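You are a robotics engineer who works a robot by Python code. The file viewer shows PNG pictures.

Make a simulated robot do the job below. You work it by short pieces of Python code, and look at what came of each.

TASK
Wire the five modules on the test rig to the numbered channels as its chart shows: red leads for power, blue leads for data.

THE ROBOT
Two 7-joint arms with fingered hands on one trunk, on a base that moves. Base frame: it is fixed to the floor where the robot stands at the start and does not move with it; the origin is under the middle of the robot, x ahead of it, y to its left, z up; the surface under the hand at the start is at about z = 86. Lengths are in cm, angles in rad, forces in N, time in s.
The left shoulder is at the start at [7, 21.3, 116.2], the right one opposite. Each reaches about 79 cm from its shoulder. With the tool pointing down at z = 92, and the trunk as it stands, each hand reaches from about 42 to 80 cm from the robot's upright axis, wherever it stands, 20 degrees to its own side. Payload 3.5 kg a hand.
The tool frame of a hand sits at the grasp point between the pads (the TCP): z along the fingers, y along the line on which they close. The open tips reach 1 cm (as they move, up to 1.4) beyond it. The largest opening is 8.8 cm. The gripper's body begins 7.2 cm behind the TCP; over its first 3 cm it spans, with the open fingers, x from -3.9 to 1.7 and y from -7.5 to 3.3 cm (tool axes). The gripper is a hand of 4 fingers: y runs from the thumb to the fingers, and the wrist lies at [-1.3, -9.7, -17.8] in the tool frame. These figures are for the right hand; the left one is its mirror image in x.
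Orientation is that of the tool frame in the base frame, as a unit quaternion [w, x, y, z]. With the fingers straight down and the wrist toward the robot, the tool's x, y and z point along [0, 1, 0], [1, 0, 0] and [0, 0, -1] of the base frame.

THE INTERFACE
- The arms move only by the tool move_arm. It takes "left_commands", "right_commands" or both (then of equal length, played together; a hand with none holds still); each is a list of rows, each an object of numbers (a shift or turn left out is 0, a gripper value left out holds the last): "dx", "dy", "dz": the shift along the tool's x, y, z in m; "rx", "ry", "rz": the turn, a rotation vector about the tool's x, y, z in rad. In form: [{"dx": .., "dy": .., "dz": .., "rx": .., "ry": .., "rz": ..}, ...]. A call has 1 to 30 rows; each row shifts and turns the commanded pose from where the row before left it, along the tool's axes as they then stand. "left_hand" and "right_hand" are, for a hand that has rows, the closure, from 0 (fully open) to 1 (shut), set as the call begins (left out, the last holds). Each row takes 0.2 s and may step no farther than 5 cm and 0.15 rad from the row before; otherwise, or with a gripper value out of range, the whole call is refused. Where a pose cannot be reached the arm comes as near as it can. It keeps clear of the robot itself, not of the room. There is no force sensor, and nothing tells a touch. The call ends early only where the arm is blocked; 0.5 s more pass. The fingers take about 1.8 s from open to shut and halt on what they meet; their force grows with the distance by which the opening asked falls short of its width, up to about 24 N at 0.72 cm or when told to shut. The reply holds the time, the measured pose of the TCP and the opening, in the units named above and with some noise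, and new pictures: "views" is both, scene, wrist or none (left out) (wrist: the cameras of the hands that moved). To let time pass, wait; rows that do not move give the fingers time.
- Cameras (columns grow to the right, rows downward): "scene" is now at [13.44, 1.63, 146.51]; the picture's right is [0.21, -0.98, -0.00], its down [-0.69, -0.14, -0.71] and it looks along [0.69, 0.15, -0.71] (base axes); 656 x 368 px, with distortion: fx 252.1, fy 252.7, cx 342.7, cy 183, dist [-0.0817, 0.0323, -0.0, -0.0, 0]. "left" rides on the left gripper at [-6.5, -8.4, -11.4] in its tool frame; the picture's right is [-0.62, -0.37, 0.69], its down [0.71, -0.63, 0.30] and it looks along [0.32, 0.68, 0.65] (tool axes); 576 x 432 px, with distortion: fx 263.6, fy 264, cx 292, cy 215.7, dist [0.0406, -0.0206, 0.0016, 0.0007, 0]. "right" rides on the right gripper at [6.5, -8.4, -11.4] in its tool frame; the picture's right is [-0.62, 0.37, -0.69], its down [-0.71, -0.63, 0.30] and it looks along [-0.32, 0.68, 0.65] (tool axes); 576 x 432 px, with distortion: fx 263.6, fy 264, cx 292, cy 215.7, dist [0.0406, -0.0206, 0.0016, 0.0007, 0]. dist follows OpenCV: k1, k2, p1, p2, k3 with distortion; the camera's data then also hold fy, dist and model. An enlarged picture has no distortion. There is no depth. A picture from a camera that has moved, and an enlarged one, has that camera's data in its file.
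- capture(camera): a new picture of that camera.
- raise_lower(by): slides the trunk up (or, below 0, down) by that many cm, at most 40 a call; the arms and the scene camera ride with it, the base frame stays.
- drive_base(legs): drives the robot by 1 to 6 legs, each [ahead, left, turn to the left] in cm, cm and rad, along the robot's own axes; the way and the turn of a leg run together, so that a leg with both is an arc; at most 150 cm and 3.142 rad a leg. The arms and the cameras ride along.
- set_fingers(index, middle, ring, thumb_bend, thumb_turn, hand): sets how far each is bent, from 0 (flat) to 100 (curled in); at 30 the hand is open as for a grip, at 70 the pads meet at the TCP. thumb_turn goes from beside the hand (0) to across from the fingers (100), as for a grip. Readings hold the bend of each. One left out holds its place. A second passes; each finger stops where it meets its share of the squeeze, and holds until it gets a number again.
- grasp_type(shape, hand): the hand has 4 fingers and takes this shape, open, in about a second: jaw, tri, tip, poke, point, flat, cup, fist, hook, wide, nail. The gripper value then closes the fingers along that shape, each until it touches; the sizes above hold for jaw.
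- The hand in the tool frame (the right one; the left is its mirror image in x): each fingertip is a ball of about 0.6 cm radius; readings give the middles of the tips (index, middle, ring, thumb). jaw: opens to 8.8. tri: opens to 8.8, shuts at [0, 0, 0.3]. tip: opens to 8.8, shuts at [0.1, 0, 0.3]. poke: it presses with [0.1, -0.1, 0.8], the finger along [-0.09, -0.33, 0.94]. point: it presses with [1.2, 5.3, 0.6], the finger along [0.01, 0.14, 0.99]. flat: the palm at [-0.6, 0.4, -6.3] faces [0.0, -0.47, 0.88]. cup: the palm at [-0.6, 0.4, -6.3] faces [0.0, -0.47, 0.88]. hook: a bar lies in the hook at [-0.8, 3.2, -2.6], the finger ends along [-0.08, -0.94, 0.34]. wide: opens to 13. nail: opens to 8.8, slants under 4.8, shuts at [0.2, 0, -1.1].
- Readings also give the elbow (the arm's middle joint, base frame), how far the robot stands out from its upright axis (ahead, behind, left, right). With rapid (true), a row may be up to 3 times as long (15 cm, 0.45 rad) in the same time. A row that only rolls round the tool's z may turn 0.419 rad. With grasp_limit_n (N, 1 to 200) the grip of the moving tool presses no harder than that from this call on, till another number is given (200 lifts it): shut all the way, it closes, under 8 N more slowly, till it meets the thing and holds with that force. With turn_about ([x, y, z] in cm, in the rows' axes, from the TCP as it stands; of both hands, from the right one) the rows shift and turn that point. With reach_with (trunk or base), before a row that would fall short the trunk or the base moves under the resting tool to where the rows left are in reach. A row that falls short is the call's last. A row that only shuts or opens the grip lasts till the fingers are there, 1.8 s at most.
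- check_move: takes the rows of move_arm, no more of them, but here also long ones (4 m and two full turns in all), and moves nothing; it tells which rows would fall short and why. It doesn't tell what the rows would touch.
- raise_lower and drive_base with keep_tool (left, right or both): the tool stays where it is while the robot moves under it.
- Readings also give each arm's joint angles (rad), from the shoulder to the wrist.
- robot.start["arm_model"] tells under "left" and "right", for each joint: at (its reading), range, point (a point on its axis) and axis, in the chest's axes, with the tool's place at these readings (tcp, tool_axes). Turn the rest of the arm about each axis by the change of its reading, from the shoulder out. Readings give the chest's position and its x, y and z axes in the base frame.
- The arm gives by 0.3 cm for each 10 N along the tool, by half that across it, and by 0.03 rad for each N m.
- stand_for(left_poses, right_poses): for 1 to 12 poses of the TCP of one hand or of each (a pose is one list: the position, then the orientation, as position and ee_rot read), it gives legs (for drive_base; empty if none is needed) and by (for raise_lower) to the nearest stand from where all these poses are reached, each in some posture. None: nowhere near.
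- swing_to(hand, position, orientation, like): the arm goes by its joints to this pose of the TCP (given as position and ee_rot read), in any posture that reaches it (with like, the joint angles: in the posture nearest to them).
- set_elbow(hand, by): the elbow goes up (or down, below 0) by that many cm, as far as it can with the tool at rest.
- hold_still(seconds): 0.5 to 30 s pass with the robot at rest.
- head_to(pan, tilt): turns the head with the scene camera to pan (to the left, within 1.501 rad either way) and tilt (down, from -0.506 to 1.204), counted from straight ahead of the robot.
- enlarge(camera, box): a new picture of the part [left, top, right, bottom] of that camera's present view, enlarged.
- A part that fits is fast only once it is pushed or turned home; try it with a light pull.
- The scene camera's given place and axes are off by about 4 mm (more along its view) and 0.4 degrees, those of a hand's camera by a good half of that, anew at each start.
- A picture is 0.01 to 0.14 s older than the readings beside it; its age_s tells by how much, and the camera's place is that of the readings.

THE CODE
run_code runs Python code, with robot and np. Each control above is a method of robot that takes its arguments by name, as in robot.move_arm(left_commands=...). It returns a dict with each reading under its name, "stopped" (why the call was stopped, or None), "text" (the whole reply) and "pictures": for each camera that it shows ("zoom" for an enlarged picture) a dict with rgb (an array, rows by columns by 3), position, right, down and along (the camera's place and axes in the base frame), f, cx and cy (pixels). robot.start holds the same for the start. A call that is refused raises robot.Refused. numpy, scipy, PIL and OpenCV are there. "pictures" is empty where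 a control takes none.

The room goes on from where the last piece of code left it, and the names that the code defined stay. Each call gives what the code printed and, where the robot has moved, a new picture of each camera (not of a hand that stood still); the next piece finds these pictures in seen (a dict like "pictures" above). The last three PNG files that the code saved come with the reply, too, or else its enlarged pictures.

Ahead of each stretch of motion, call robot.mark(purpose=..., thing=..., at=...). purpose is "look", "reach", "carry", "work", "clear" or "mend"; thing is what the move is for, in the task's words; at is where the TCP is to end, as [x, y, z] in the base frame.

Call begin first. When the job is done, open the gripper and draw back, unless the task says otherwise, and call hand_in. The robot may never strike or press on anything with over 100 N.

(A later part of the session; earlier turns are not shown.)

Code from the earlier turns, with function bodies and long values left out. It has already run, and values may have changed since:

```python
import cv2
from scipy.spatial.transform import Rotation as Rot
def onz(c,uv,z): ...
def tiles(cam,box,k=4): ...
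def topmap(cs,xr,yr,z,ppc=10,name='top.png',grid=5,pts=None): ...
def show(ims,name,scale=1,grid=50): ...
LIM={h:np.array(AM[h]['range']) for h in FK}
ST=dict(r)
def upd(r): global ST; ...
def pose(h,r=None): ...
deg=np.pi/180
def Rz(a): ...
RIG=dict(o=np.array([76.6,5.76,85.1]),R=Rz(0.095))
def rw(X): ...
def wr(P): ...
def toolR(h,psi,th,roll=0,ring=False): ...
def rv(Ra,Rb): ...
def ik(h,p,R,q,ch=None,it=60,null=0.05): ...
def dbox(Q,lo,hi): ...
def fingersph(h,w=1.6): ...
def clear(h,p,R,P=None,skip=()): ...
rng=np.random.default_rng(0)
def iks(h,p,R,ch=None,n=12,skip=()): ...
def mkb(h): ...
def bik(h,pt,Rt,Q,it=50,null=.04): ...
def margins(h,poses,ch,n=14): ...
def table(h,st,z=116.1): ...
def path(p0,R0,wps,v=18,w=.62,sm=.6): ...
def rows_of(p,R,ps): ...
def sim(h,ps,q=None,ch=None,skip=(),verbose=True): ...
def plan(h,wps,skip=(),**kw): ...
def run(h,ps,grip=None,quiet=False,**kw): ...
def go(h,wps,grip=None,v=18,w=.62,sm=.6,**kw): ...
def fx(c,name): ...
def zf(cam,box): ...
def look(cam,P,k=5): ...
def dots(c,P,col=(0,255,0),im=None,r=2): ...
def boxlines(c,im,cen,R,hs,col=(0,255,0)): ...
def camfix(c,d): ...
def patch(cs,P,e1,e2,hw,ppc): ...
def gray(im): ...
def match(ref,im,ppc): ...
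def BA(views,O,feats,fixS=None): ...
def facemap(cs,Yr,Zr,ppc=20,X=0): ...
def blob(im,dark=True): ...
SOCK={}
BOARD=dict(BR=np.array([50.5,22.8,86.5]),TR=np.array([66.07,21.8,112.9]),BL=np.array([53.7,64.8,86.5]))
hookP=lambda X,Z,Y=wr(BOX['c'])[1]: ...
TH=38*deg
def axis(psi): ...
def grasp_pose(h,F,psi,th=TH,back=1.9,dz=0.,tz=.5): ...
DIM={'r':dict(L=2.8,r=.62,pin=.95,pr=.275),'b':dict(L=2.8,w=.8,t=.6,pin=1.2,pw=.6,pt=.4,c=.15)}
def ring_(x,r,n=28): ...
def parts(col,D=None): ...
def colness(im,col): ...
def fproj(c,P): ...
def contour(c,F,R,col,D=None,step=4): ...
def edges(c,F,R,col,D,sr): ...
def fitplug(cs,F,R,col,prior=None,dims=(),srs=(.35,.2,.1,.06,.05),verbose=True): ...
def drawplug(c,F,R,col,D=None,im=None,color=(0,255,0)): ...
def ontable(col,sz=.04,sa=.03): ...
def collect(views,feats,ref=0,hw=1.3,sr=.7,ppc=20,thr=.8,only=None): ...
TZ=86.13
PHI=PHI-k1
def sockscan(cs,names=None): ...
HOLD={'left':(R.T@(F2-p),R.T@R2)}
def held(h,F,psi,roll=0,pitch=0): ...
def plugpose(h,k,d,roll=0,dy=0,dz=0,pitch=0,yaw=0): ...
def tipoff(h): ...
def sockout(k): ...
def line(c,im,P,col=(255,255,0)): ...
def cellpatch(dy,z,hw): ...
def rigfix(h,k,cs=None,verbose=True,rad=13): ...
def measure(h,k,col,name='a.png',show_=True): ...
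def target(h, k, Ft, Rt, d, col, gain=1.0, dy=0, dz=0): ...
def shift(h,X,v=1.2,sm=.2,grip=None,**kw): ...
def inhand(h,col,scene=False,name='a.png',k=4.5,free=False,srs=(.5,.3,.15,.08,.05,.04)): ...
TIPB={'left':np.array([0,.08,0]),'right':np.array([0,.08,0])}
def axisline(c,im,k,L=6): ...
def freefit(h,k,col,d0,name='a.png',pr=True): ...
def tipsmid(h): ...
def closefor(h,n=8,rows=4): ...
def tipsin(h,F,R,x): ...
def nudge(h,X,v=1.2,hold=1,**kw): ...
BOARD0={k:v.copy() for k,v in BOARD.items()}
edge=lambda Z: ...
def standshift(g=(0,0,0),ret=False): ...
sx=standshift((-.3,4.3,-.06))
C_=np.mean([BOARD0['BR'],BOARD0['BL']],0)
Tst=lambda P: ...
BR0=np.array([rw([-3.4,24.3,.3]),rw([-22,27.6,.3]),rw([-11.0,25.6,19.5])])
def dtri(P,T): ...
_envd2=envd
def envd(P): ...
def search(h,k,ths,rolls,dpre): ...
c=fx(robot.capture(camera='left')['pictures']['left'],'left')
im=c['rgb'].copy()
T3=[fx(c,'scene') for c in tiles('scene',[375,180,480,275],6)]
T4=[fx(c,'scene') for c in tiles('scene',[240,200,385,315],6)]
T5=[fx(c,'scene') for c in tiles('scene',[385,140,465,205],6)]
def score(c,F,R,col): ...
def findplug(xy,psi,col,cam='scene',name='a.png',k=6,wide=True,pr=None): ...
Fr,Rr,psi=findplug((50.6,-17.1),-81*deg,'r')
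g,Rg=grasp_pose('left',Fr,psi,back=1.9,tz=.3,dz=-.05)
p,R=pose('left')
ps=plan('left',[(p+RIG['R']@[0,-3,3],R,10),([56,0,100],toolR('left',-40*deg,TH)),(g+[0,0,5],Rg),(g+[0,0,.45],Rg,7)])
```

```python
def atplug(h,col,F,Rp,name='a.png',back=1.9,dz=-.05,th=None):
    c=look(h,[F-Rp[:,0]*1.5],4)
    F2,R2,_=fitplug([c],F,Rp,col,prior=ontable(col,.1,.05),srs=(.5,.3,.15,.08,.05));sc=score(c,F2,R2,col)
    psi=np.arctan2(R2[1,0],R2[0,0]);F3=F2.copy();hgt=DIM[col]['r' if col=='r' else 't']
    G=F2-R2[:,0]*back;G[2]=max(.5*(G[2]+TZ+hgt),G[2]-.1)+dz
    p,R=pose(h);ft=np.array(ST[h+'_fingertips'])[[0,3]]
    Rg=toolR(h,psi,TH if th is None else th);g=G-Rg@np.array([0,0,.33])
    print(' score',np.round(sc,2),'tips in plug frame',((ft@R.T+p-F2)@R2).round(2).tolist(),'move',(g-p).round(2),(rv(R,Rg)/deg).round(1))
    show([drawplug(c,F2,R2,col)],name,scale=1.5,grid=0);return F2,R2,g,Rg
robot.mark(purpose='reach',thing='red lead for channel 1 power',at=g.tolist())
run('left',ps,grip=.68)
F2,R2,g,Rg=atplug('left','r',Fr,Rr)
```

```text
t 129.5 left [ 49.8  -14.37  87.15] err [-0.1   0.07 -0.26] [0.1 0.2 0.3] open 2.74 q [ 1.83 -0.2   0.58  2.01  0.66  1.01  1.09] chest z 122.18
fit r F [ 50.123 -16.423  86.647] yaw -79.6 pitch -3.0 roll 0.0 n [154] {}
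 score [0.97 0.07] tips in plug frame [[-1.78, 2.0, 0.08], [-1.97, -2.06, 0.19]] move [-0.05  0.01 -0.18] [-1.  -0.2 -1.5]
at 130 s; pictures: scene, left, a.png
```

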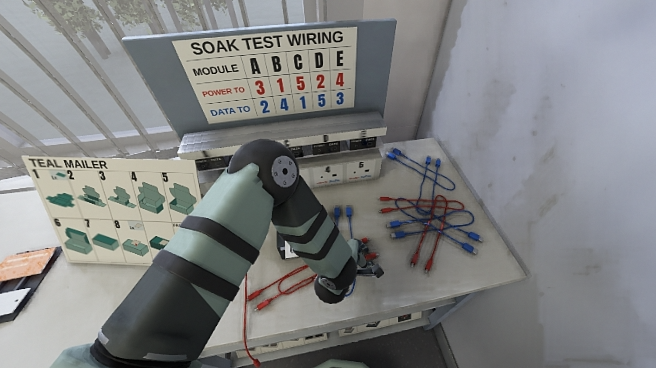

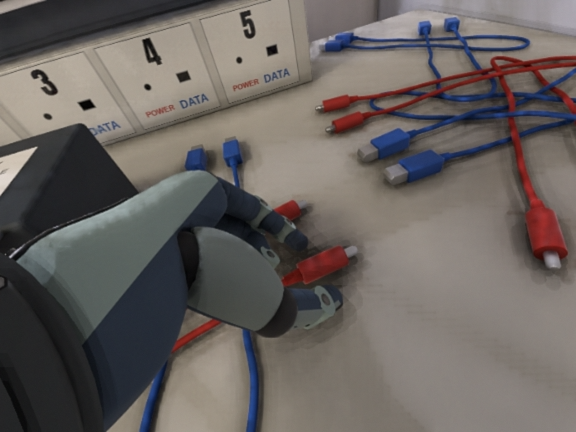

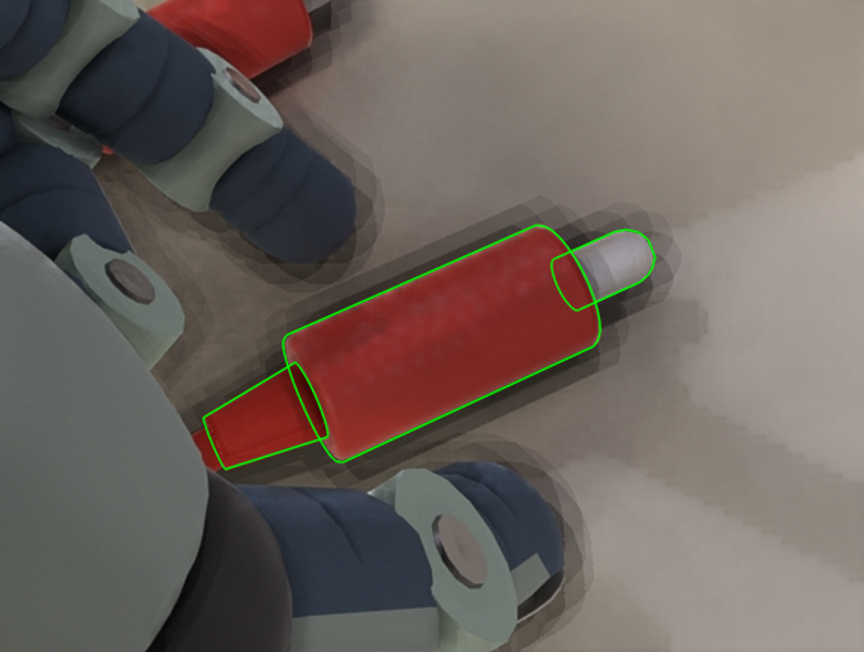

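```python
def grab(h,col,F,Rp,g,Rg,n=12,rows=5):
    run(h,[(g,Rg)]*(rows+1),grip=1.0,grasp_limit_n=n)
    p,R=pose(h);HOLD[h]=(R.T@(F-p),R.T@Rp);inhand(h,col,srs=(.4,.2,.1,.05));print(tipoff(h))
grab('left','r',F2,R2,g,Rg)
p,R=pose('left')
wps=[(p+[0,1,4],R,8),held('left',[50,-9,99],-55*deg),held('left',[54,4,108],-5*deg),held('left',[60,15,106],12*deg),plugpose('left','1P',4,10*deg,-6.5,6.0)]
ps=plan('left',wps,v=15)
```

```text
t 131.2 left [ 49.84 -14.19  87.12] err [0.09 0.17 0.15] [ 0.1  0.1 -0.1] open 0.72 q [ 1.8  -0.19  0.62  2.    0.74  1.02  1.15] chest z 122.18
 in tool [-1.39  -0.34   2.082] [-0.675 -0.083  0.733] was [-1.482 -0.124  1.755] [-0.756 -0.001  0.655] tips [-0.2   0.72  0.35  0.08 -1.07  0.21]
[[-2.16, 0.88, 0.3], [-2.3, -0.93, 0.18]]
sim rows 27 err 3.80 margin 0.01 q [ 1.94 -0.11  0.12  1.67  1.18  0.06  2.18] elbow [ 45.   7. 130.] {'rig': (6.2, 43, 26), 'board': (3.4, 32, 25), 'table': (0.8, 46, 0), 'wall': (43.9, 36, 0), 'box': (4.2, 32, 3)}
check: left hand would fall short: row 10, 11, 12, 13, 14, 15, 16 (row 10: joint 6 at its end (1 is at the shoulder); short by 1.8 cm and 0.105 rad; another posture of the arm reaches the last pose; with reach_with the robot looks for a place from which the rows are in reach)
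left fingertips at the last pose, as now bent (base frame): [[67.7, 23.5, 97.5], [63.8, 21.2, 99.8], [62.5, 20.8, 99.1], [67.7, 21.6, 97.0]]
at 131 s; pictures: scene, left, a.png
```

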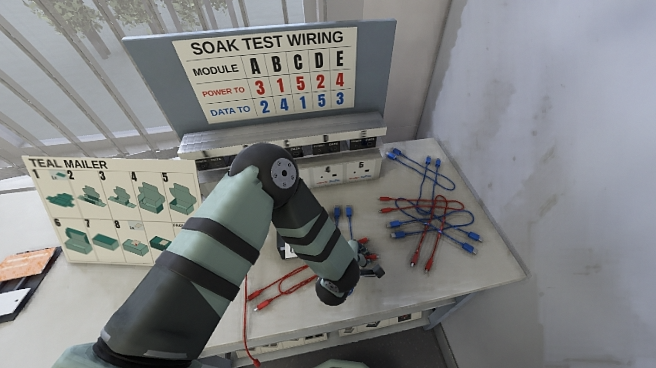

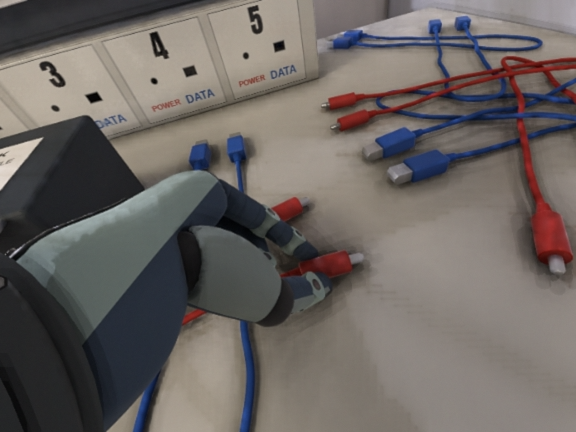

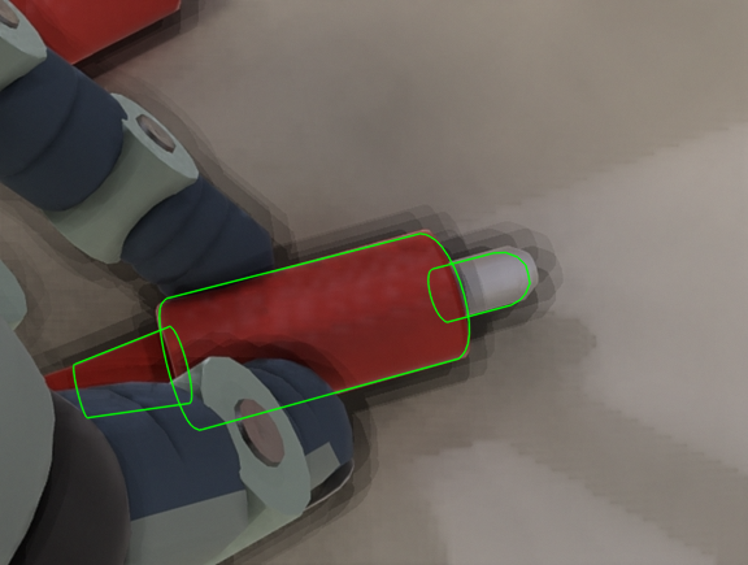

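```python
p,R=pose('left');f,Rp=HOLD['left'];F=p+R@f;Rw=R@Rp
c1=look('left',[F-Rw[:,0]*1.2],5);c2=look('scene',[F-Rw[:,0]*1.5],6)
F3,R3,_=fitplug([c1],F,Rw,'r',srs=(.2,.1,.05,.04))
tipsin('left',F3,R3,np.zeros(6))
tips=np.array(ST['left_fingertips'])@R.T+p
show([dots(c1,tips,(255,255,0),drawplug(c1,F3,R3,'r')),dots(c2,tips,(255,255,0),drawplug(c2,F3,R3,'r'))],'a.png',scale=1.3,grid=0)
```

```text
fit r F [ 49.751 -16.582  86.623] yaw -88.6 pitch -2.6 roll -1.5 n [136] {}
 tips in plug frame [[-2.15, 0.91, 0.27], [-2.17, -0.9, 0.16]]
at 131 s; pictures: a.png
```

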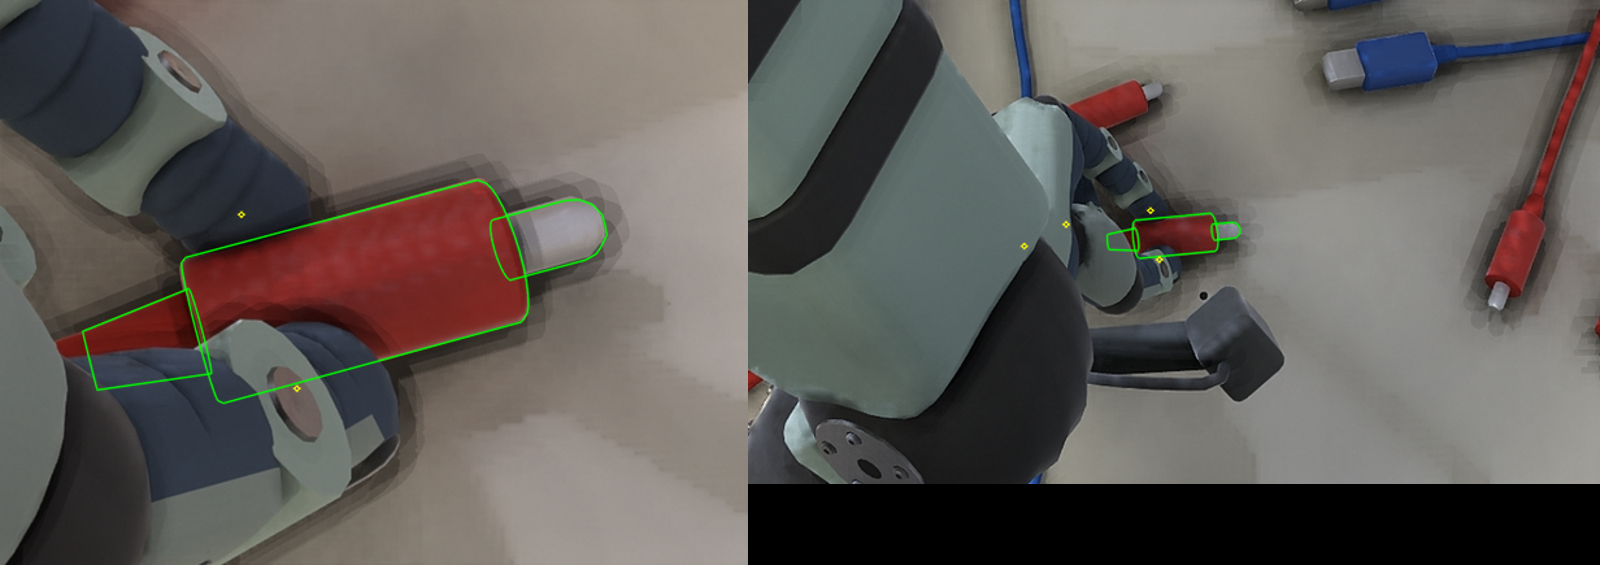

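```python
TZ=86.0
psi=np.arctan2(R3[1,0],R3[0,0]);p,R=pose('left')
q=p+axis(psi)*.35+[0,0,-.33]
run('left',[(p,R),(q,R),(q,R)],grip=.76)
F2,R2,g,Rg=atplug('left','r',F3,R3)
```

```text
t 133.1 left [ 49.76 -14.51  86.94] err [-0.09  0.03  0.15] [-0.2 -0.3 -0. ] open 2.15 q [ 1.79 -0.19  0.62  1.98  0.74  1.01  1.14] chest z 122.18
fit r F [ 49.843 -16.417  86.713] yaw -87.1 pitch -2.1 roll -1.4 n [154] {}
 score [0.97 0.03] tips in plug frame [[-1.91, 1.67, -0.01], [-1.52, -1.77, 0.03]] move [-0.02  0.19 -0.01] [4.8 0.2 6. ]
at 133 s; pictures: scene, left, a.png
```

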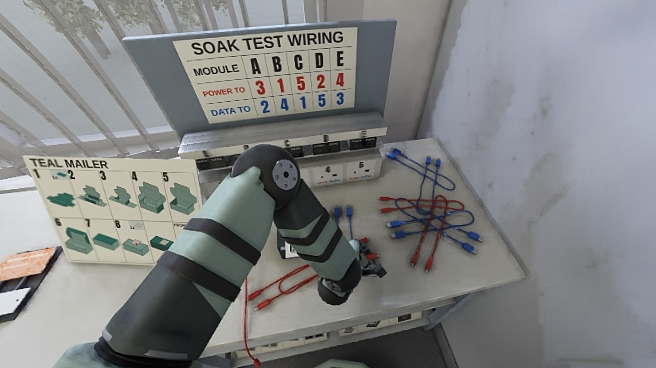

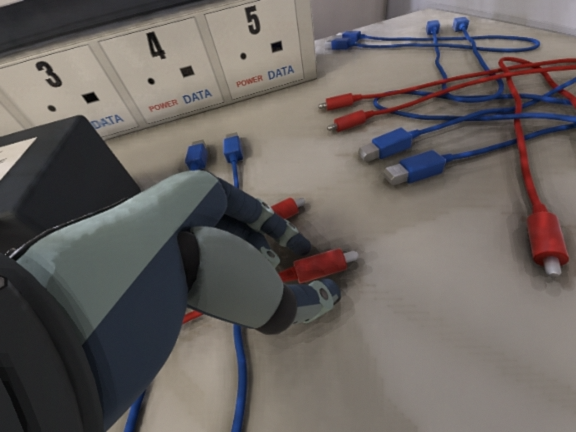

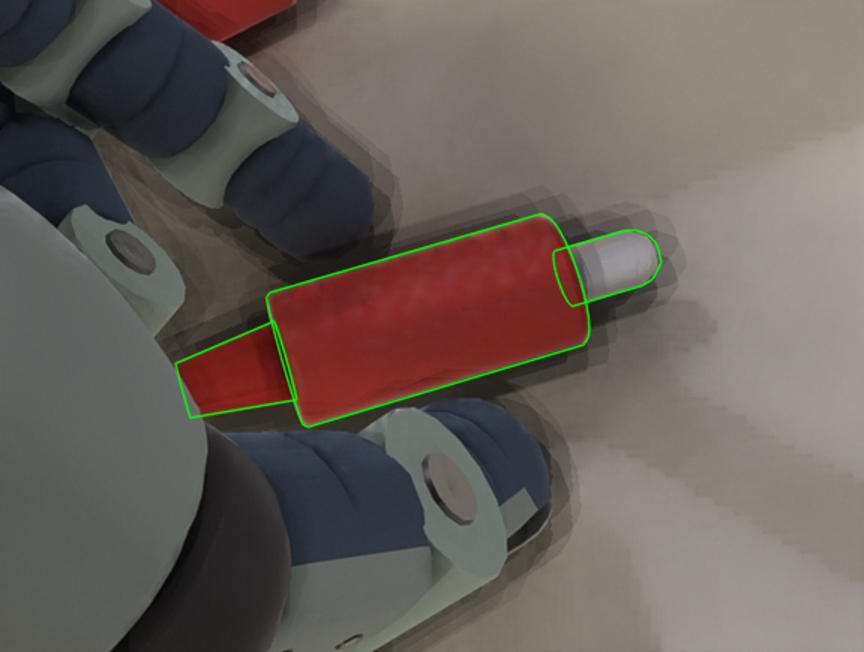

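```python
p,R=pose('left');grab('left','r',F2,R2,p,R,n=10)
p,R=pose('left')
for y1,y2,ro in [(-65,-40,0),(-70,-50,-10),(-65,-35,-20)]:
    wps=[(p+[0,1,4],R,8),held('left',[51,-9,98],y1*deg,ro*deg/2),held('left',[55,3,106],y2*deg,ro*deg),held('left',[61,13,104],-10*deg,ro*deg/2),plugpose('left','1P',4,10*deg,-6.5,6.0)]
    ps=plan('left',wps,v=15)
```

```text
t 134.8 left [ 49.76 -14.55  86.9 ] err [ 0.   -0.04 -0.04] [ 0.1 -0.1 -0. ] open 0.48 q [ 1.79 -0.19  0.62  1.98  0.74  1.01  1.14] chest z 122.17
 in tool [-1.26  -0.095  1.547] [-0.682 -0.043  0.73 ] was [-1.337 -0.26   1.294] [-0.755 -0.133  0.642] tips [-0.12  0.87  0.35 -0.1  -1.07  0.29]
[[-1.69, 0.89, -0.01], [-1.67, -1.05, 0.0]]
sim rows 23 err 2.82 margin 0.01 q [ 1.94 -0.08  0.14  1.66  1.18  0.11  2.13] elbow [ 45.   8. 130.] {'rig': (5.8, 43, 22), 'board': (3.6, 32, 20), 'table': (0.6, 46, 0), 'wall': (43.6, 36, 0), 'box': (3.6, 46, 6)}
check: left hand would fall short: row 11, 12 (row 11: joint 4, 5 at its end (1 is at the shoulder); short by 2.6 cm and 0.07 rad; another posture of the arm reaches the last pose; with reach_with the robot looks for a place from which the rows are in reach)
left fingertips at the last pose, as now bent (base frame): [[68.4, 23.5, 97.2], [64.5, 21.2, 99.6], [63.2, 20.9, 98.9], [68.6, 21.5, 96.9]]
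sim rows 25 err 3.85 margin 0.01 q [ 1.94 -0.08  0.14  1.66  1.19  0.11  2.13] elbow [ 45.   8. 130.] {'rig': (5.8, 43, 24), 'board': (3.5, 32, 22), 'table': (0.5, 46, 0), 'wall': (43.6, 36, 0), 'box': (3.3, 46, 6)}
check: left hand would fall short: row 11, 12 (row 11: joint 4 at its end (1 is at the shoulder); short by 2.9 cm and 0.07 rad; another posture of the arm reaches the last pose; with reach_with the robot looks for a place from which the rows are in reach)
left fingertips at the last pose, as now bent (base frame): [[68.4, 23.5, 97.3], [64.5, 21.3, 99.6], [63.1, 20.9, 99.0], [68.6, 21.5, 96.9]]
sim rows 23 err 1.61 margin 0.01 q [ 1.94 -0.07  0.15  1.66  1.19  0.12  2.13] elbow [ 45.   8. 130.] {'rig': (5.8, 43, 22), 'board': (3.5, 32, 20), 'table': (0.5, 46, 0), 'wall': (43.6, 36, 0), 'box': (3.3, 46, 6)}
check: left hand would fall short: row 11 (row 11: joint 4, 5 at its end (1 is at the shoulder); short by 0.9 cm and 0.035 rad; another posture of the arm reaches the last pose; with reach_with the robot looks for a place from which the rows are in reach)
left fingertips at the last pose, as now bent (base frame): [[68.4, 23.5, 97.2], [64.5, 21.2, 99.6], [63.1, 20.9, 99.0], [68.6, 21.5, 96.9]]
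at 135 s; pictures: scene, left, a.png
```

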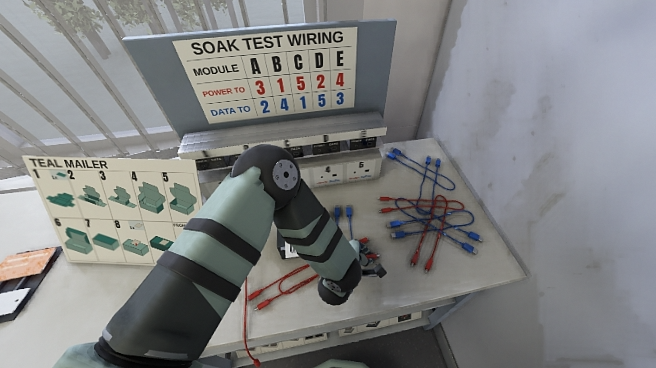

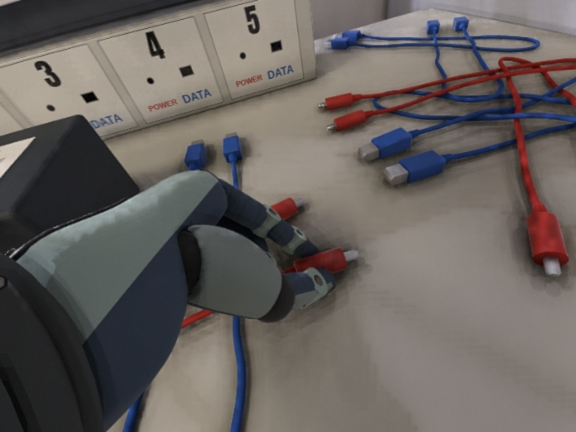

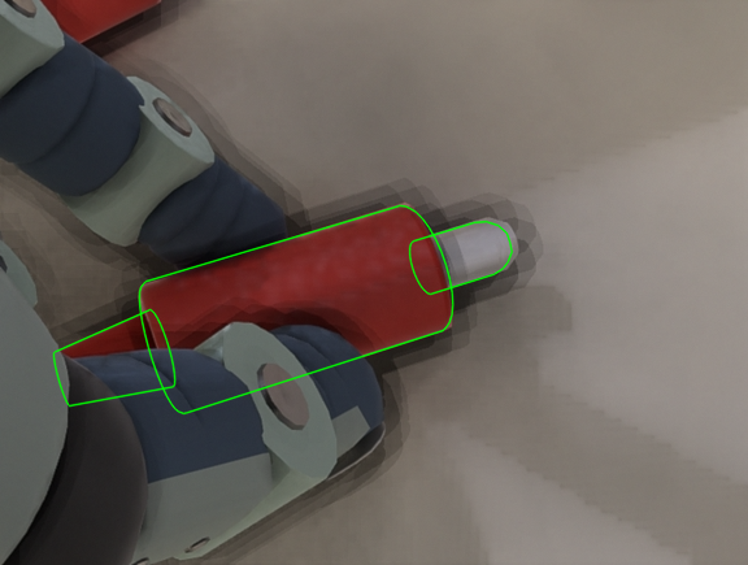

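```python
def inhand(h,col,scene=False,name='a.png',k=5,srs=(.5,.3,.15,.08,.05,.04),extra=None):
    p,R=pose(h);f,Rp=HOLD[h];F=p+R@f;Rw=R@Rp
    c1=look(h,[F-Rw[:,0]*.7],k);ft=np.array(ST[h+'_fingertips']);mid=p+R@((ft[0]+ft[3])/2+TIPB[h]);yv=R[:,1]
    def pr(F2,R2):
        x=(mid-F2)@R2[:,0];o=F2+R2[:,0]*x-mid
        r=[o@yv/.05,o@np.cross(R2[:,0],yv)/(.12 if col=='r' else .2),R2[:,0]@yv/(.15 if col=='r' else .08),R2[:,0]@Rw[:,2]/.08]+([R2[:,2]@yv/.08] if col=='b' else [])
        return np.r_[r,extra(F2,R2) if extra else []]
    F2,R2,_=fitplug([c1],F,Rw,col,prior=pr,srs=srs,verbose=False)
    print(' in tool',R.T@(F2-p),R.T@R2[:,0],'was',f,Rp[:,0],'tips',ft[[0,3]].ravel(),'score',np.round(score(c1,F2,R2,col),2))
    HOLD[h]=(R.T@(F2-p),R.T@R2);ims=[drawplug(c1,F2,R2,col)]
    if scene: ims.append(drawplug(look('scene',[F2],6),F2,R2,col))
    show(ims,name,scale=1.3,grid=0);return F2,R2,c1
TIPB={'left':np.array([0,.05,0]),'right':np.array([0,.05,0])}
def grab(h,col,F,Rp,g,Rg,n=10,rows=5):
    run(h,[(g,Rg)]*(rows+1),grip=1.0,grasp_limit_n=n)
    p,R=pose(h);HOLD[h]=(R.T@(F-p),R.T@Rp);z=Rp[2,0];inhand(h,col,srs=(.4,.2,.1,.05),extra=lambda F,R:[(R[2,0]-z)/.025]);print(tipoff(h))
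HOLD['left']=(R.T@(F2-p),R.T@R2);inhand('left','r',extra=lambda F,R:[(R[2,0]+.03)/.025]);print(tipoff('left'))
def reach_ok(h,ps,q=None):
    q=np.array(ST[h+'_joint angles'] if q is None else q);lo,hi=LIM[h].T;em=0;mm=9
    for p_,R_ in ps[::2]+ps[-1:]:
        q,e,P=ik(h,p_,R_,q,it=22,null=.1);em=max(em,e);mm=min(mm,np.minimum(q-lo,hi-q).min())
        if e>1: break
    return em,mm
out=[]
for i in range(60):
    x,z,y2,ro,pi_=rng.uniform(55,60),rng.uniform(105,110),rng.uniform(-50,0),rng.uniform(-30,20),rng.uniform(-10,25)
    wps=[(p+[0,1,4],R,8),held('left',[x-4,-9,99],(y2-87)/2*deg,ro*deg/2,pi_*deg/2),held('left',[x,3,z],y2*deg,ro*deg,pi_*deg),held('left',[63,14,103],0,ro*deg/2,pi_*deg/2),plugpose('left','1P',4,10*deg,-6.5,6.0)]
    e,m=reach_ok('left',path(p,R,wps,v=15))
    if e<.1: out.append((round(m,2),np.round([x,z,y2,ro,pi_],1),wps))
out.sort(key=lambda o:-o[0])
for o in out[:8]: print(o[:2])
```

```text
in tool [-1.371 -0.212  1.4  ] [-0.761 -0.122  0.638] was [-1.337 -0.26   1.294] [-0.755 -0.133  0.642] tips [-0.12  0.87  0.35 -0.1  -1.07  0.29] score [0.65 0.  ]
[[-1.75, 0.87, 0.02], [-1.57, -1.06, 0.01]]
(np.float64(0.2), array([ 58. , 107. , -34.8, -15.5,  -6.2]))
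(np.float64(0.2), array([ 59.7, 105.1, -42.9, -27.5,  -0.1]))
(np.float64(0.2), array([ 58.5, 107.9, -46.2, -19.1,  -7.1]))
(np.float64(0.17), array([ 58.9, 105.8, -34.3, -25.3,   6.8]))
(np.float64(0.17), array([ 59.5, 108.1,  -8.9, -23.2,   3.3]))
(np.float64(0.16), array([ 57.6, 107.6, -25.7, -16.1,  -4.5]))
(np.float64(0.16), array([ 58.1, 107.1, -22. , -22. ,   8.5]))
(np.float64(0.14), array([ 59.5, 110. , -42.7,   4.8,  -1.4]))
at 135 s; pictures: a.png
```

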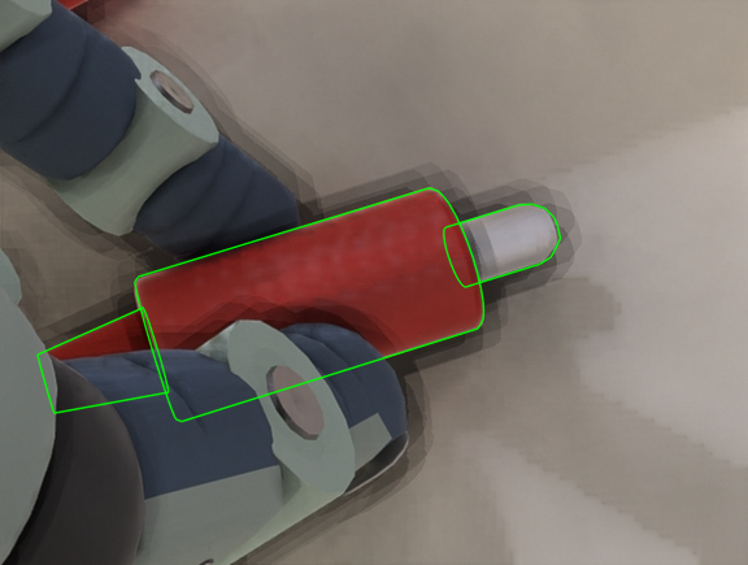

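```python
import inspect
cs=[fx(c,'scene') for c in tiles('scene',[180,60,656,368],3)]
topmap(cs,(28,100),(-60,45),86.3,ppc=11,name='top.png')
c=robot.capture(camera='scene')['pictures']['scene'];show([c],'a.png',scale=2)
c=robot.capture(camera='left')['pictures']['left'];show([c],'b.png',scale=1.6)
ps=plan('left',out[0][2],v=15)
print(ST['text'])
```

```text
sim rows 24 err 0.01 margin 0.22 q [ 1.94 -0.09  0.14  1.54  1.18 -0.09  1.99] elbow [ 45.   8. 130.] {'rig': (5.2, 36, 23), 'board': (4.1, 32, 22), 'table': (0.5, 46, 0), 'wall': (43.6, 36, 0), 'box': (3.9, 46, 6)}
check: every row is in reach
left fingertips at the last pose, as now bent (base frame): [[68.4, 23.5, 97.2], [65.0, 20.9, 100.0], [63.6, 20.4, 99.5], [68.7, 21.5, 96.9]]
time: 134.8
left_position: [49.76, -14.55, 86.9]
left_ee_rot: [0.252, 0.604, 0.727, -0.21]
left_opening: 0.48
left_shape: tip
left_bend: [65.0, 97.0, 99.0, 67.0, 100.0]
left_fingertips: [[-0.12, 0.87, 0.35], [0.66, -0.34, -4.52], [2.06, -0.61, -5.03], [-0.1, -1.07, 0.29]]
left_joint angles: [1.794, -0.194, 0.621, 1.983, 0.74, 1.012, 1.14]
left_elbow: [44.83, 4.18, 126.28]
right_position: [53.3, -37.35, 147.28]
right_ee_rot: [-0.001, 0.774, 0.633, -0.001]
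right_opening: 8.54
right_shape: tip
right_bend: [31.0, 93.0, 95.0, 33.0, 97.0]
right_fingertips: [[0.0, 4.82, 0.16], [-0.79, -0.3, -3.98], [-2.14, -0.5, -4.66], [-0.02, -5.05, 0.11]]
right_joint angles: [2.773, 0.126, -0.178, 0.637, -0.803, -1.45, 0.599]
right_elbow: [21.61, -31.63, 148.25]
left joints allow a turn about the tool's z of: [0.175, -3.84]
trunk travel left (down, up): [-78.5, 5.5]
robot x, y, heading: [7.29, -2.88, -0.204]
stands out: [57.9, 26.5, 27.4, 35.0]
chest position: [7.23, -2.85, 122.17]
chest axes: [[0.9799, -0.1997, -0.0024], [0.1997, 0.9799, 0.0006], [0.0022, -0.0011, 1.0]]
head pan, tilt: [0.099, 0.852]
at 135 s; pictures: scene, top.png, a.png, b.png
```

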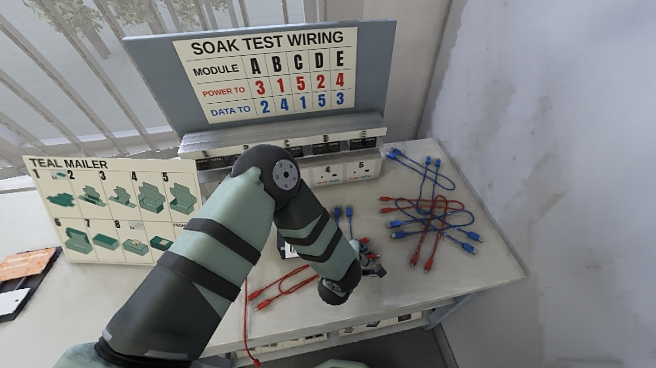

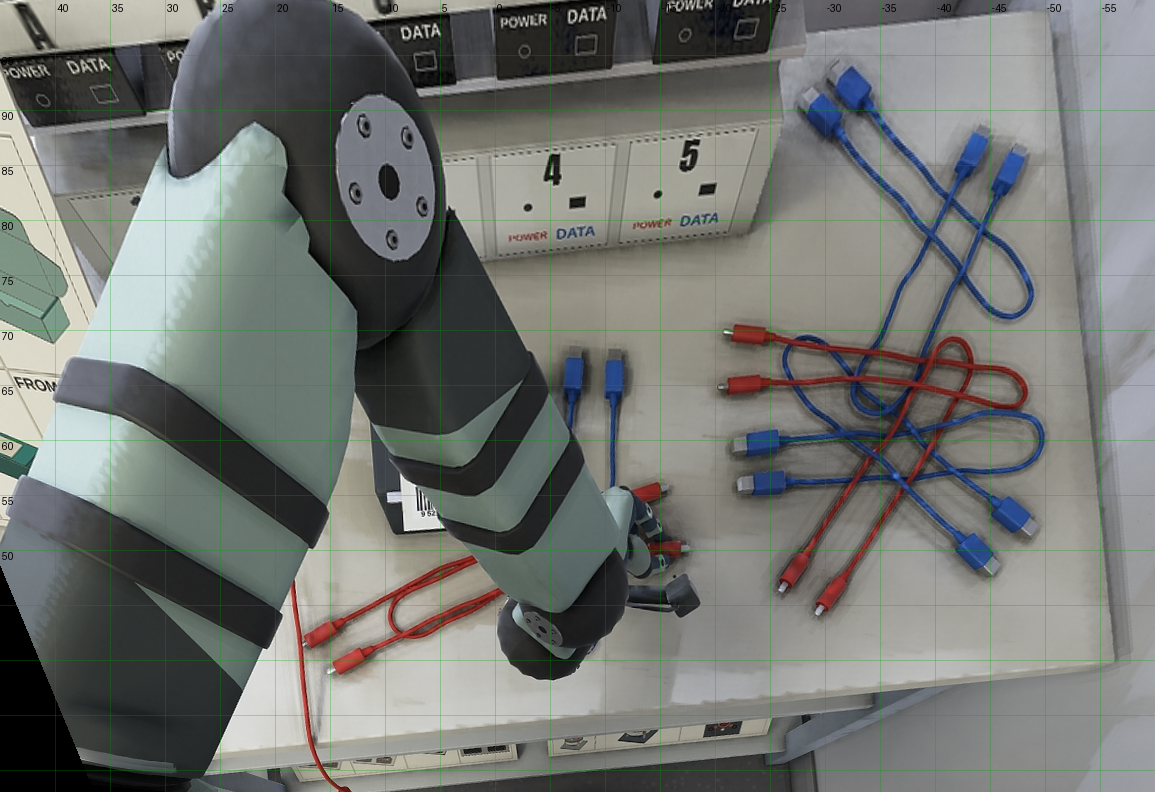

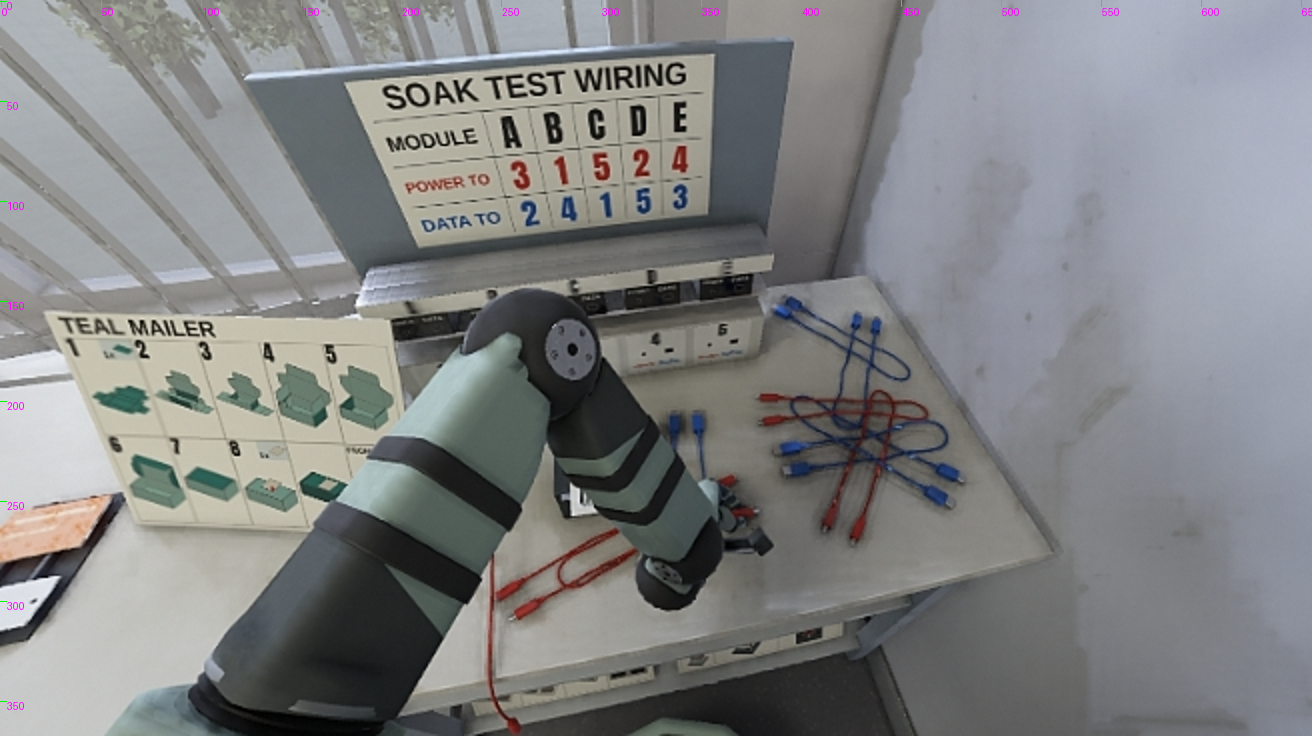

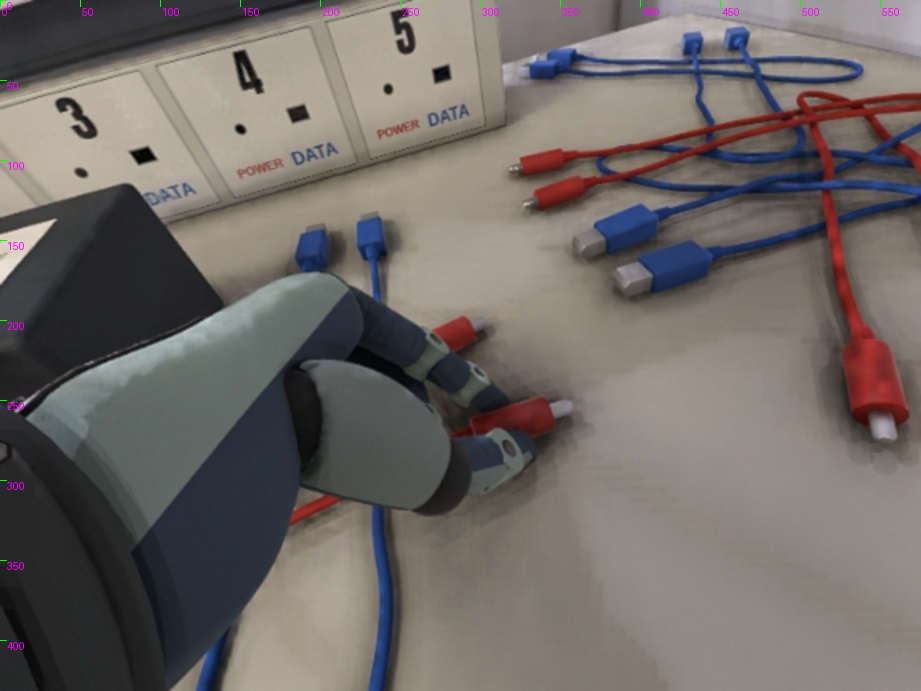

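```python
robot.mark(purpose='carry',thing='red lead plug to channel 1 power',at=[float(v) for v in ps[-1][0]])
r=run('left',ps)
print(ST['left_fingertips'])
c=robot.capture(camera='scene')['pictures']['scene']
show([zf('scene',[150,120,450,368])],'a.png',scale=1.5)
```

```text
t 140.0 left [68.23 22.56 97.22] err [ 0.15 -0.08 -0.05] [-0.   0.1  0.2] open 0.52 q [ 1.94 -0.06  0.18  1.55  1.22 -0.06  1.98] chest z 122.17
[[-0.02, 0.84, 0.44], [0.75, -0.17, -4.72], [2.06, -0.38, -5.22], [-0.07, -1.25, 0.15]]
at 140 s; pictures: scene, left, a.png
```

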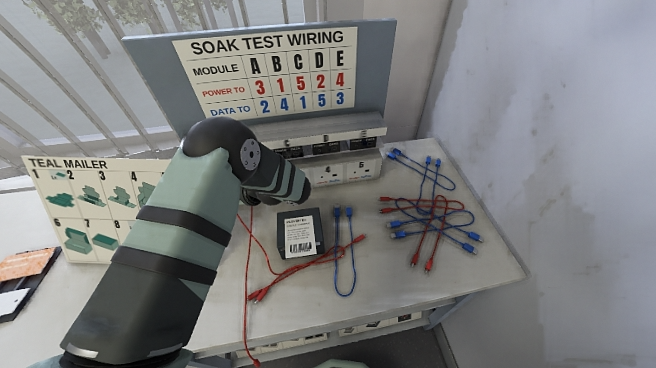

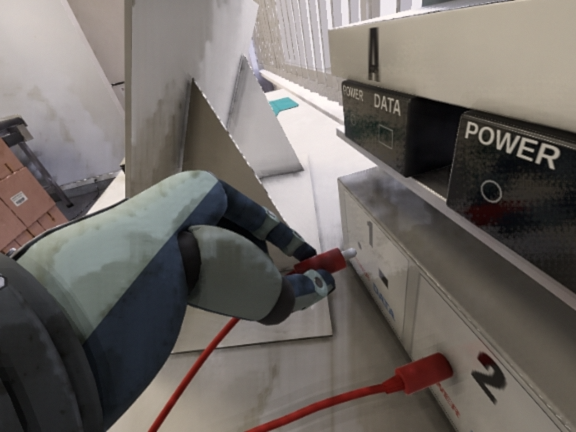

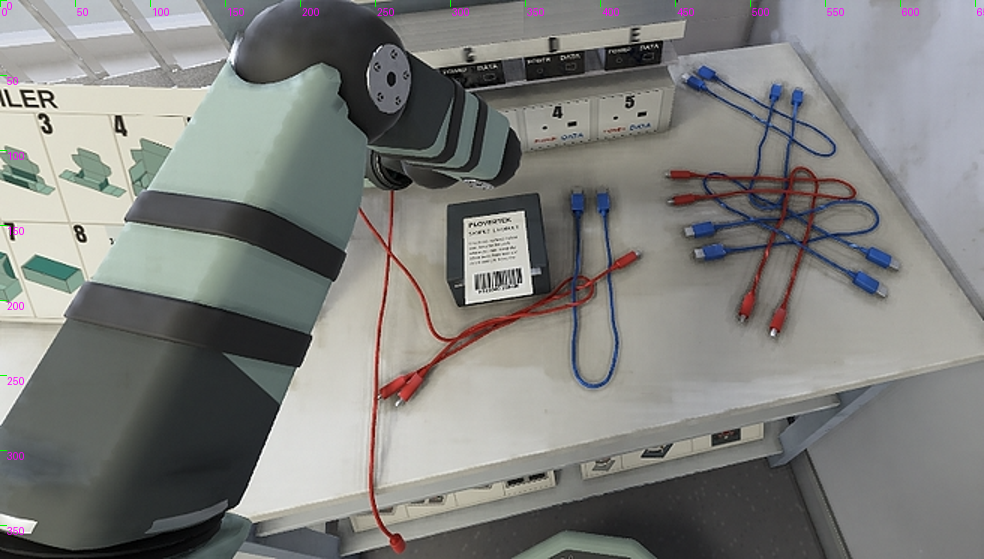

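```python
Ft,Rt=measure('left','1P','r')
for ro in (10,15,20,25,30):
    for pit in (0,):
        o=[]
        for d in (2.2,1.2,0):
            p,R=plugpose('left','1P',d,ro*deg)
            q,e,P=ik('left',p,R,np.array(ST['left_joint angles']),it=30,null=.1)
            o.append((d,round(e,2),round(float(np.minimum(q-LIM['left'][:,0],LIM['left'][:,1]-q).min()),2),{k:v[0] for k,v in clear('left',p,R,P,('wall',)).items()}))
        print(ro,o)
```

```text
rigfix n 11 shift(rig) [-0.104  0.15   0.063] rot [-0.08   0.098 -0.139] resid [0.01 0.01 0.01 0.01 0.01 0.01 0.   0.01 0.01 0.   0.01]
 in tool [-1.268 -0.132  1.57 ] [-0.773 -0.023  0.634] was [-1.371 -0.212  1.4  ] [-0.761 -0.122  0.638] tips [-0.02  0.84  0.44 -0.07 -1.25  0.15] score [0.6 0. ]
 front [-3.937 -6.346  5.809] tip [-2.972 -6.257  5.833] yaw 5.2 pitch 1.4 roll 10.0 tips [[-1.7, 0.93, 0.1], [-1.8, -1.17, 0.31]]
10 [(2.2, np.float64(0.0), 0.43, {'rig': 4.0, 'board': 1.1, 'table': 4.9, 'box': 6.5}), (1.2, np.float64(0.0), 0.45, {'rig': 3.0, 'board': 0.9, 'table': 4.9, 'box': 6.6}), (0, np.float64(0.0), 0.46, {'rig': 1.8, 'board': 0.9, 'table': 4.9, 'box': 6.6})]
15 [(2.2, np.float64(0.0), 0.37, {'rig': 4.0, 'board': 1.4, 'table': 4.7, 'box': 5.1}), (1.2, np.float64(0.0), 0.39, {'rig': 3.0, 'board': 1.1, 'table': 4.7, 'box': 5.1}), (0, np.float64(0.0), 0.4, {'rig': 1.8, 'board': 1.0, 'table': 4.7, 'box': 5.1})]
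20 [(2.2, np.float64(0.0), 0.32, {'rig': 4.0, 'board': 1.5, 'table': 4.5, 'box': 3.7}), (1.2, np.float64(0.0), 0.33, {'rig': 3.0, 'board': 1.3, 'table': 4.5, 'box': 3.7}), (0, np.float64(0.0), 0.35, {'rig': 1.8, 'board': 1.2, 'table': 4.5, 'box': 3.7})]
25 [(2.2, np.float64(0.0), 0.26, {'rig': 4.0, 'board': 1.7, 'table': 4.3, 'box': 2.2}), (1.2, np.float64(0.0), 0.28, {'rig': 3.0, 'board': 1.5, 'table': 4.3, 'box': 2.2}), (0, np.float64(0.0), 0.29, {'rig': 1.8, 'board': 1.3, 'table': 4.3, 'box': 2.2})]
30 [(2.2, np.float64(0.0), 0.21, {'rig': 4.0, 'board': 1.9, 'table': 4.1, 'box': 0.8}), (1.2, np.float64(0.0), 0.23, {'rig': 3.0, 'board': 1.7, 'table': 4.1, 'box': 0.8}), (0, np.float64(0.0), 0.24, {'rig': 1.8, 'board': 1.5, 'table': 4.1, 'box': 0.8})]
at 140 s; pictures: a.png
```

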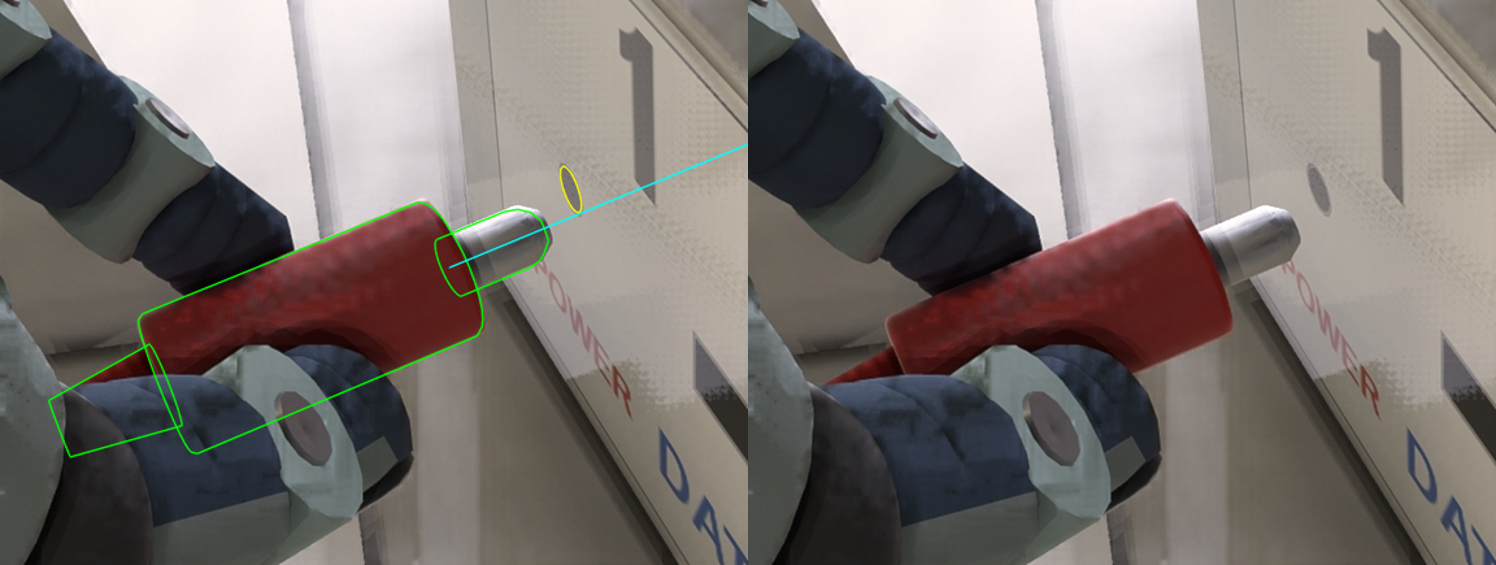

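```python
def aim(h,k,Ft,Rt,d,col,droll=0,dy=0,dz=0):
    p,R=target(h,k,Ft,Rt,d,col,dy=dy,dz=dz)
    if droll:
        F=p+R@HOLD[h][0];dR=Rot.from_rotvec(RIG['R'][:,0]*droll).as_matrix();p=F+dR@(p-F);R=dR@R
    return p,R
p1,R1=aim('left','1P',Ft,Rt,2.6,'r',10*deg,dy=-1.2,dz=.6)
p2,R2=aim('left','1P',Ft,Rt,1.5,'r',10*deg)
ps=plan('left',[(p1,R1,9),(p2,R2,4)],skip=('wall',))
robot.mark(purpose='carry',thing='red lead plug to channel 1 power',at=[float(v) for v in p2])
r=run('left',ps)
Ft,Rt=measure('left','1P','r')
```

```text
sim rows 10 err 0.00 margin 0.26 q [ 1.68 -0.05 -0.04  1.35  1.12  0.06  1.89] elbow [ 47.   9. 123.] {'rig': (3.2, 43, 8), 'board': (1.5, 45, 8), 'table': (4.5, 43, 8), 'box': (3.5, 0, 6)}
check: every row is in reach
left fingertips at the last pose, as now bent (base frame): [[70.1, 30.2, 91.5], [66.6, 27.4, 94.3], [65.2, 27.2, 93.8], [70.3, 28.1, 91.0]]
t 142.2 left [69.9  29.22 91.46] err [-0.1  -0.01  0.01] [-0.4  0.   0. ] open 0.53 q [ 1.69 -0.03 -0.    1.35  1.16  0.08  1.88] chest z 122.17
 rigfix n 9 shift(rig) [-0.006  0.234  0.217] rot [-0.054  0.125 -0.115] resid [0.01 0.03 0.01 0.   0.01 0.01 0.   0.03 0.  ]
 in tool [-1.385 -0.085  1.428] [-0.773 -0.     0.635] was [-1.268 -0.132  1.57 ] [-0.773 -0.023  0.634] tips [-0.02  0.84  0.44 -0.04 -1.11  0.19] score [0. 0.]
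 front [-1.508  0.079  0.35 ] tip [-0.538  0.103  0.358] yaw 1.4 pitch 0.5 roll 20.4 tips [[-1.68, 0.93, -0.08], [-1.82, -1.03, 0.08]]
at 145 s; pictures: scene, left, a.png
```

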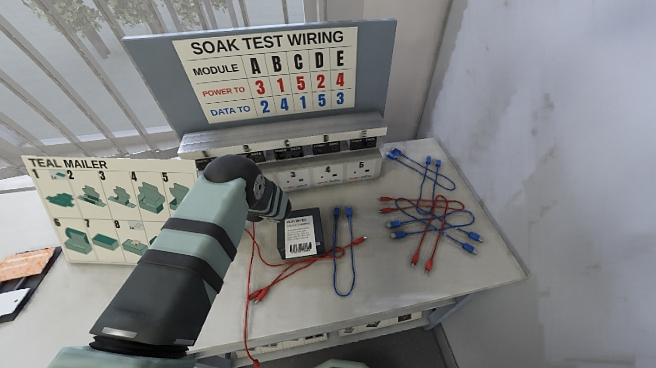

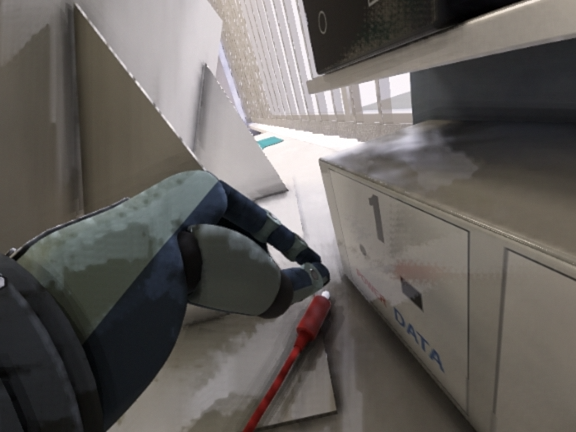

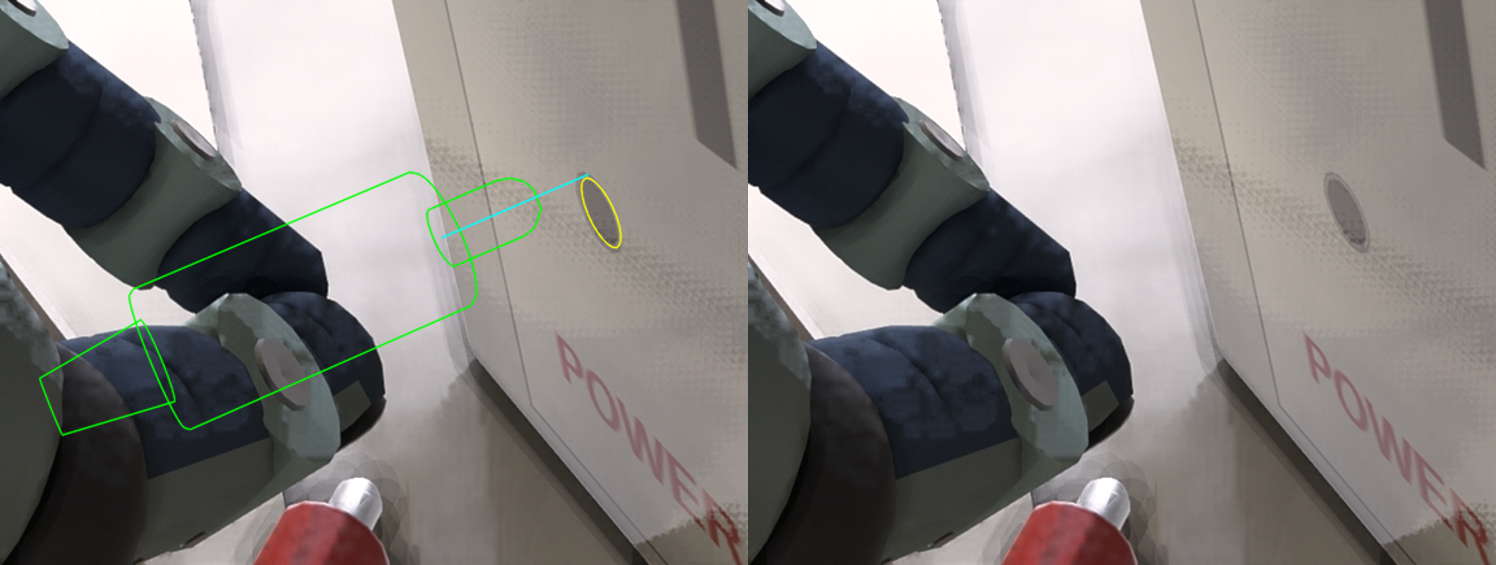

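```python
r=upd(robot.capture(camera='left'));print(r['text'][:900])
c0=fx(r['pictures']['left'],'left')
P=onz(c0,(315,315),TZ+.65);print(P,wr(P),wr(onz(c0,(326,293),TZ+.65)),wr(onz(c0,(302,340),TZ+.65)))
print('plate corner',wr(onz(c0,(337,411),TZ+.2)),wr(onz(c0,(265,427),TZ+.2)))
c=zf('left',[220,220,412,364]);c2=zf('left',[230,290,400,432])
show([c,c2],'a.png',scale=1.3)
print(BR0,BOARD,TIPB)
print({k:wr(v) for k,v in BOARD.items()},wr(Tst(BR0)))
```

```text
taken
[69.505 30.222 86.65 ] [-3.776 24.939  0.56 ] [-2.317 26.452  0.56 ] [-5.195 23.518  0.56 ]
plate corner [-4.858 19.343  0.11 ] [-8.38  20.153  0.11 ]
[[ 69.944  29.624  86.39 ]
 [ 51.106  31.026  86.39 ]
 [ 66.391  29.966 112.39 ]] {'BR': array([49.384, 27.31 , 86.414]), 'TR': array([ 64.869,  25.399, 112.814]), 'BL': array([55.041, 69.051, 86.414])} {'left': array([0.  , 0.05, 0.  ]), 'right': array([0.  , 0.05, 0.  ])}
{'BR': array([-24.089,  24.078,   0.324]), 'TR': array([-8.877, 20.61 , 26.724]), 'BL': array([-14.239,  65.032,   0.324])} [[ -3.948  27.752   0.3  ]
 [-22.323  32.136   0.3  ]
 [ -7.401  28.656  26.3  ]]
at 145 s; pictures: a.png
```

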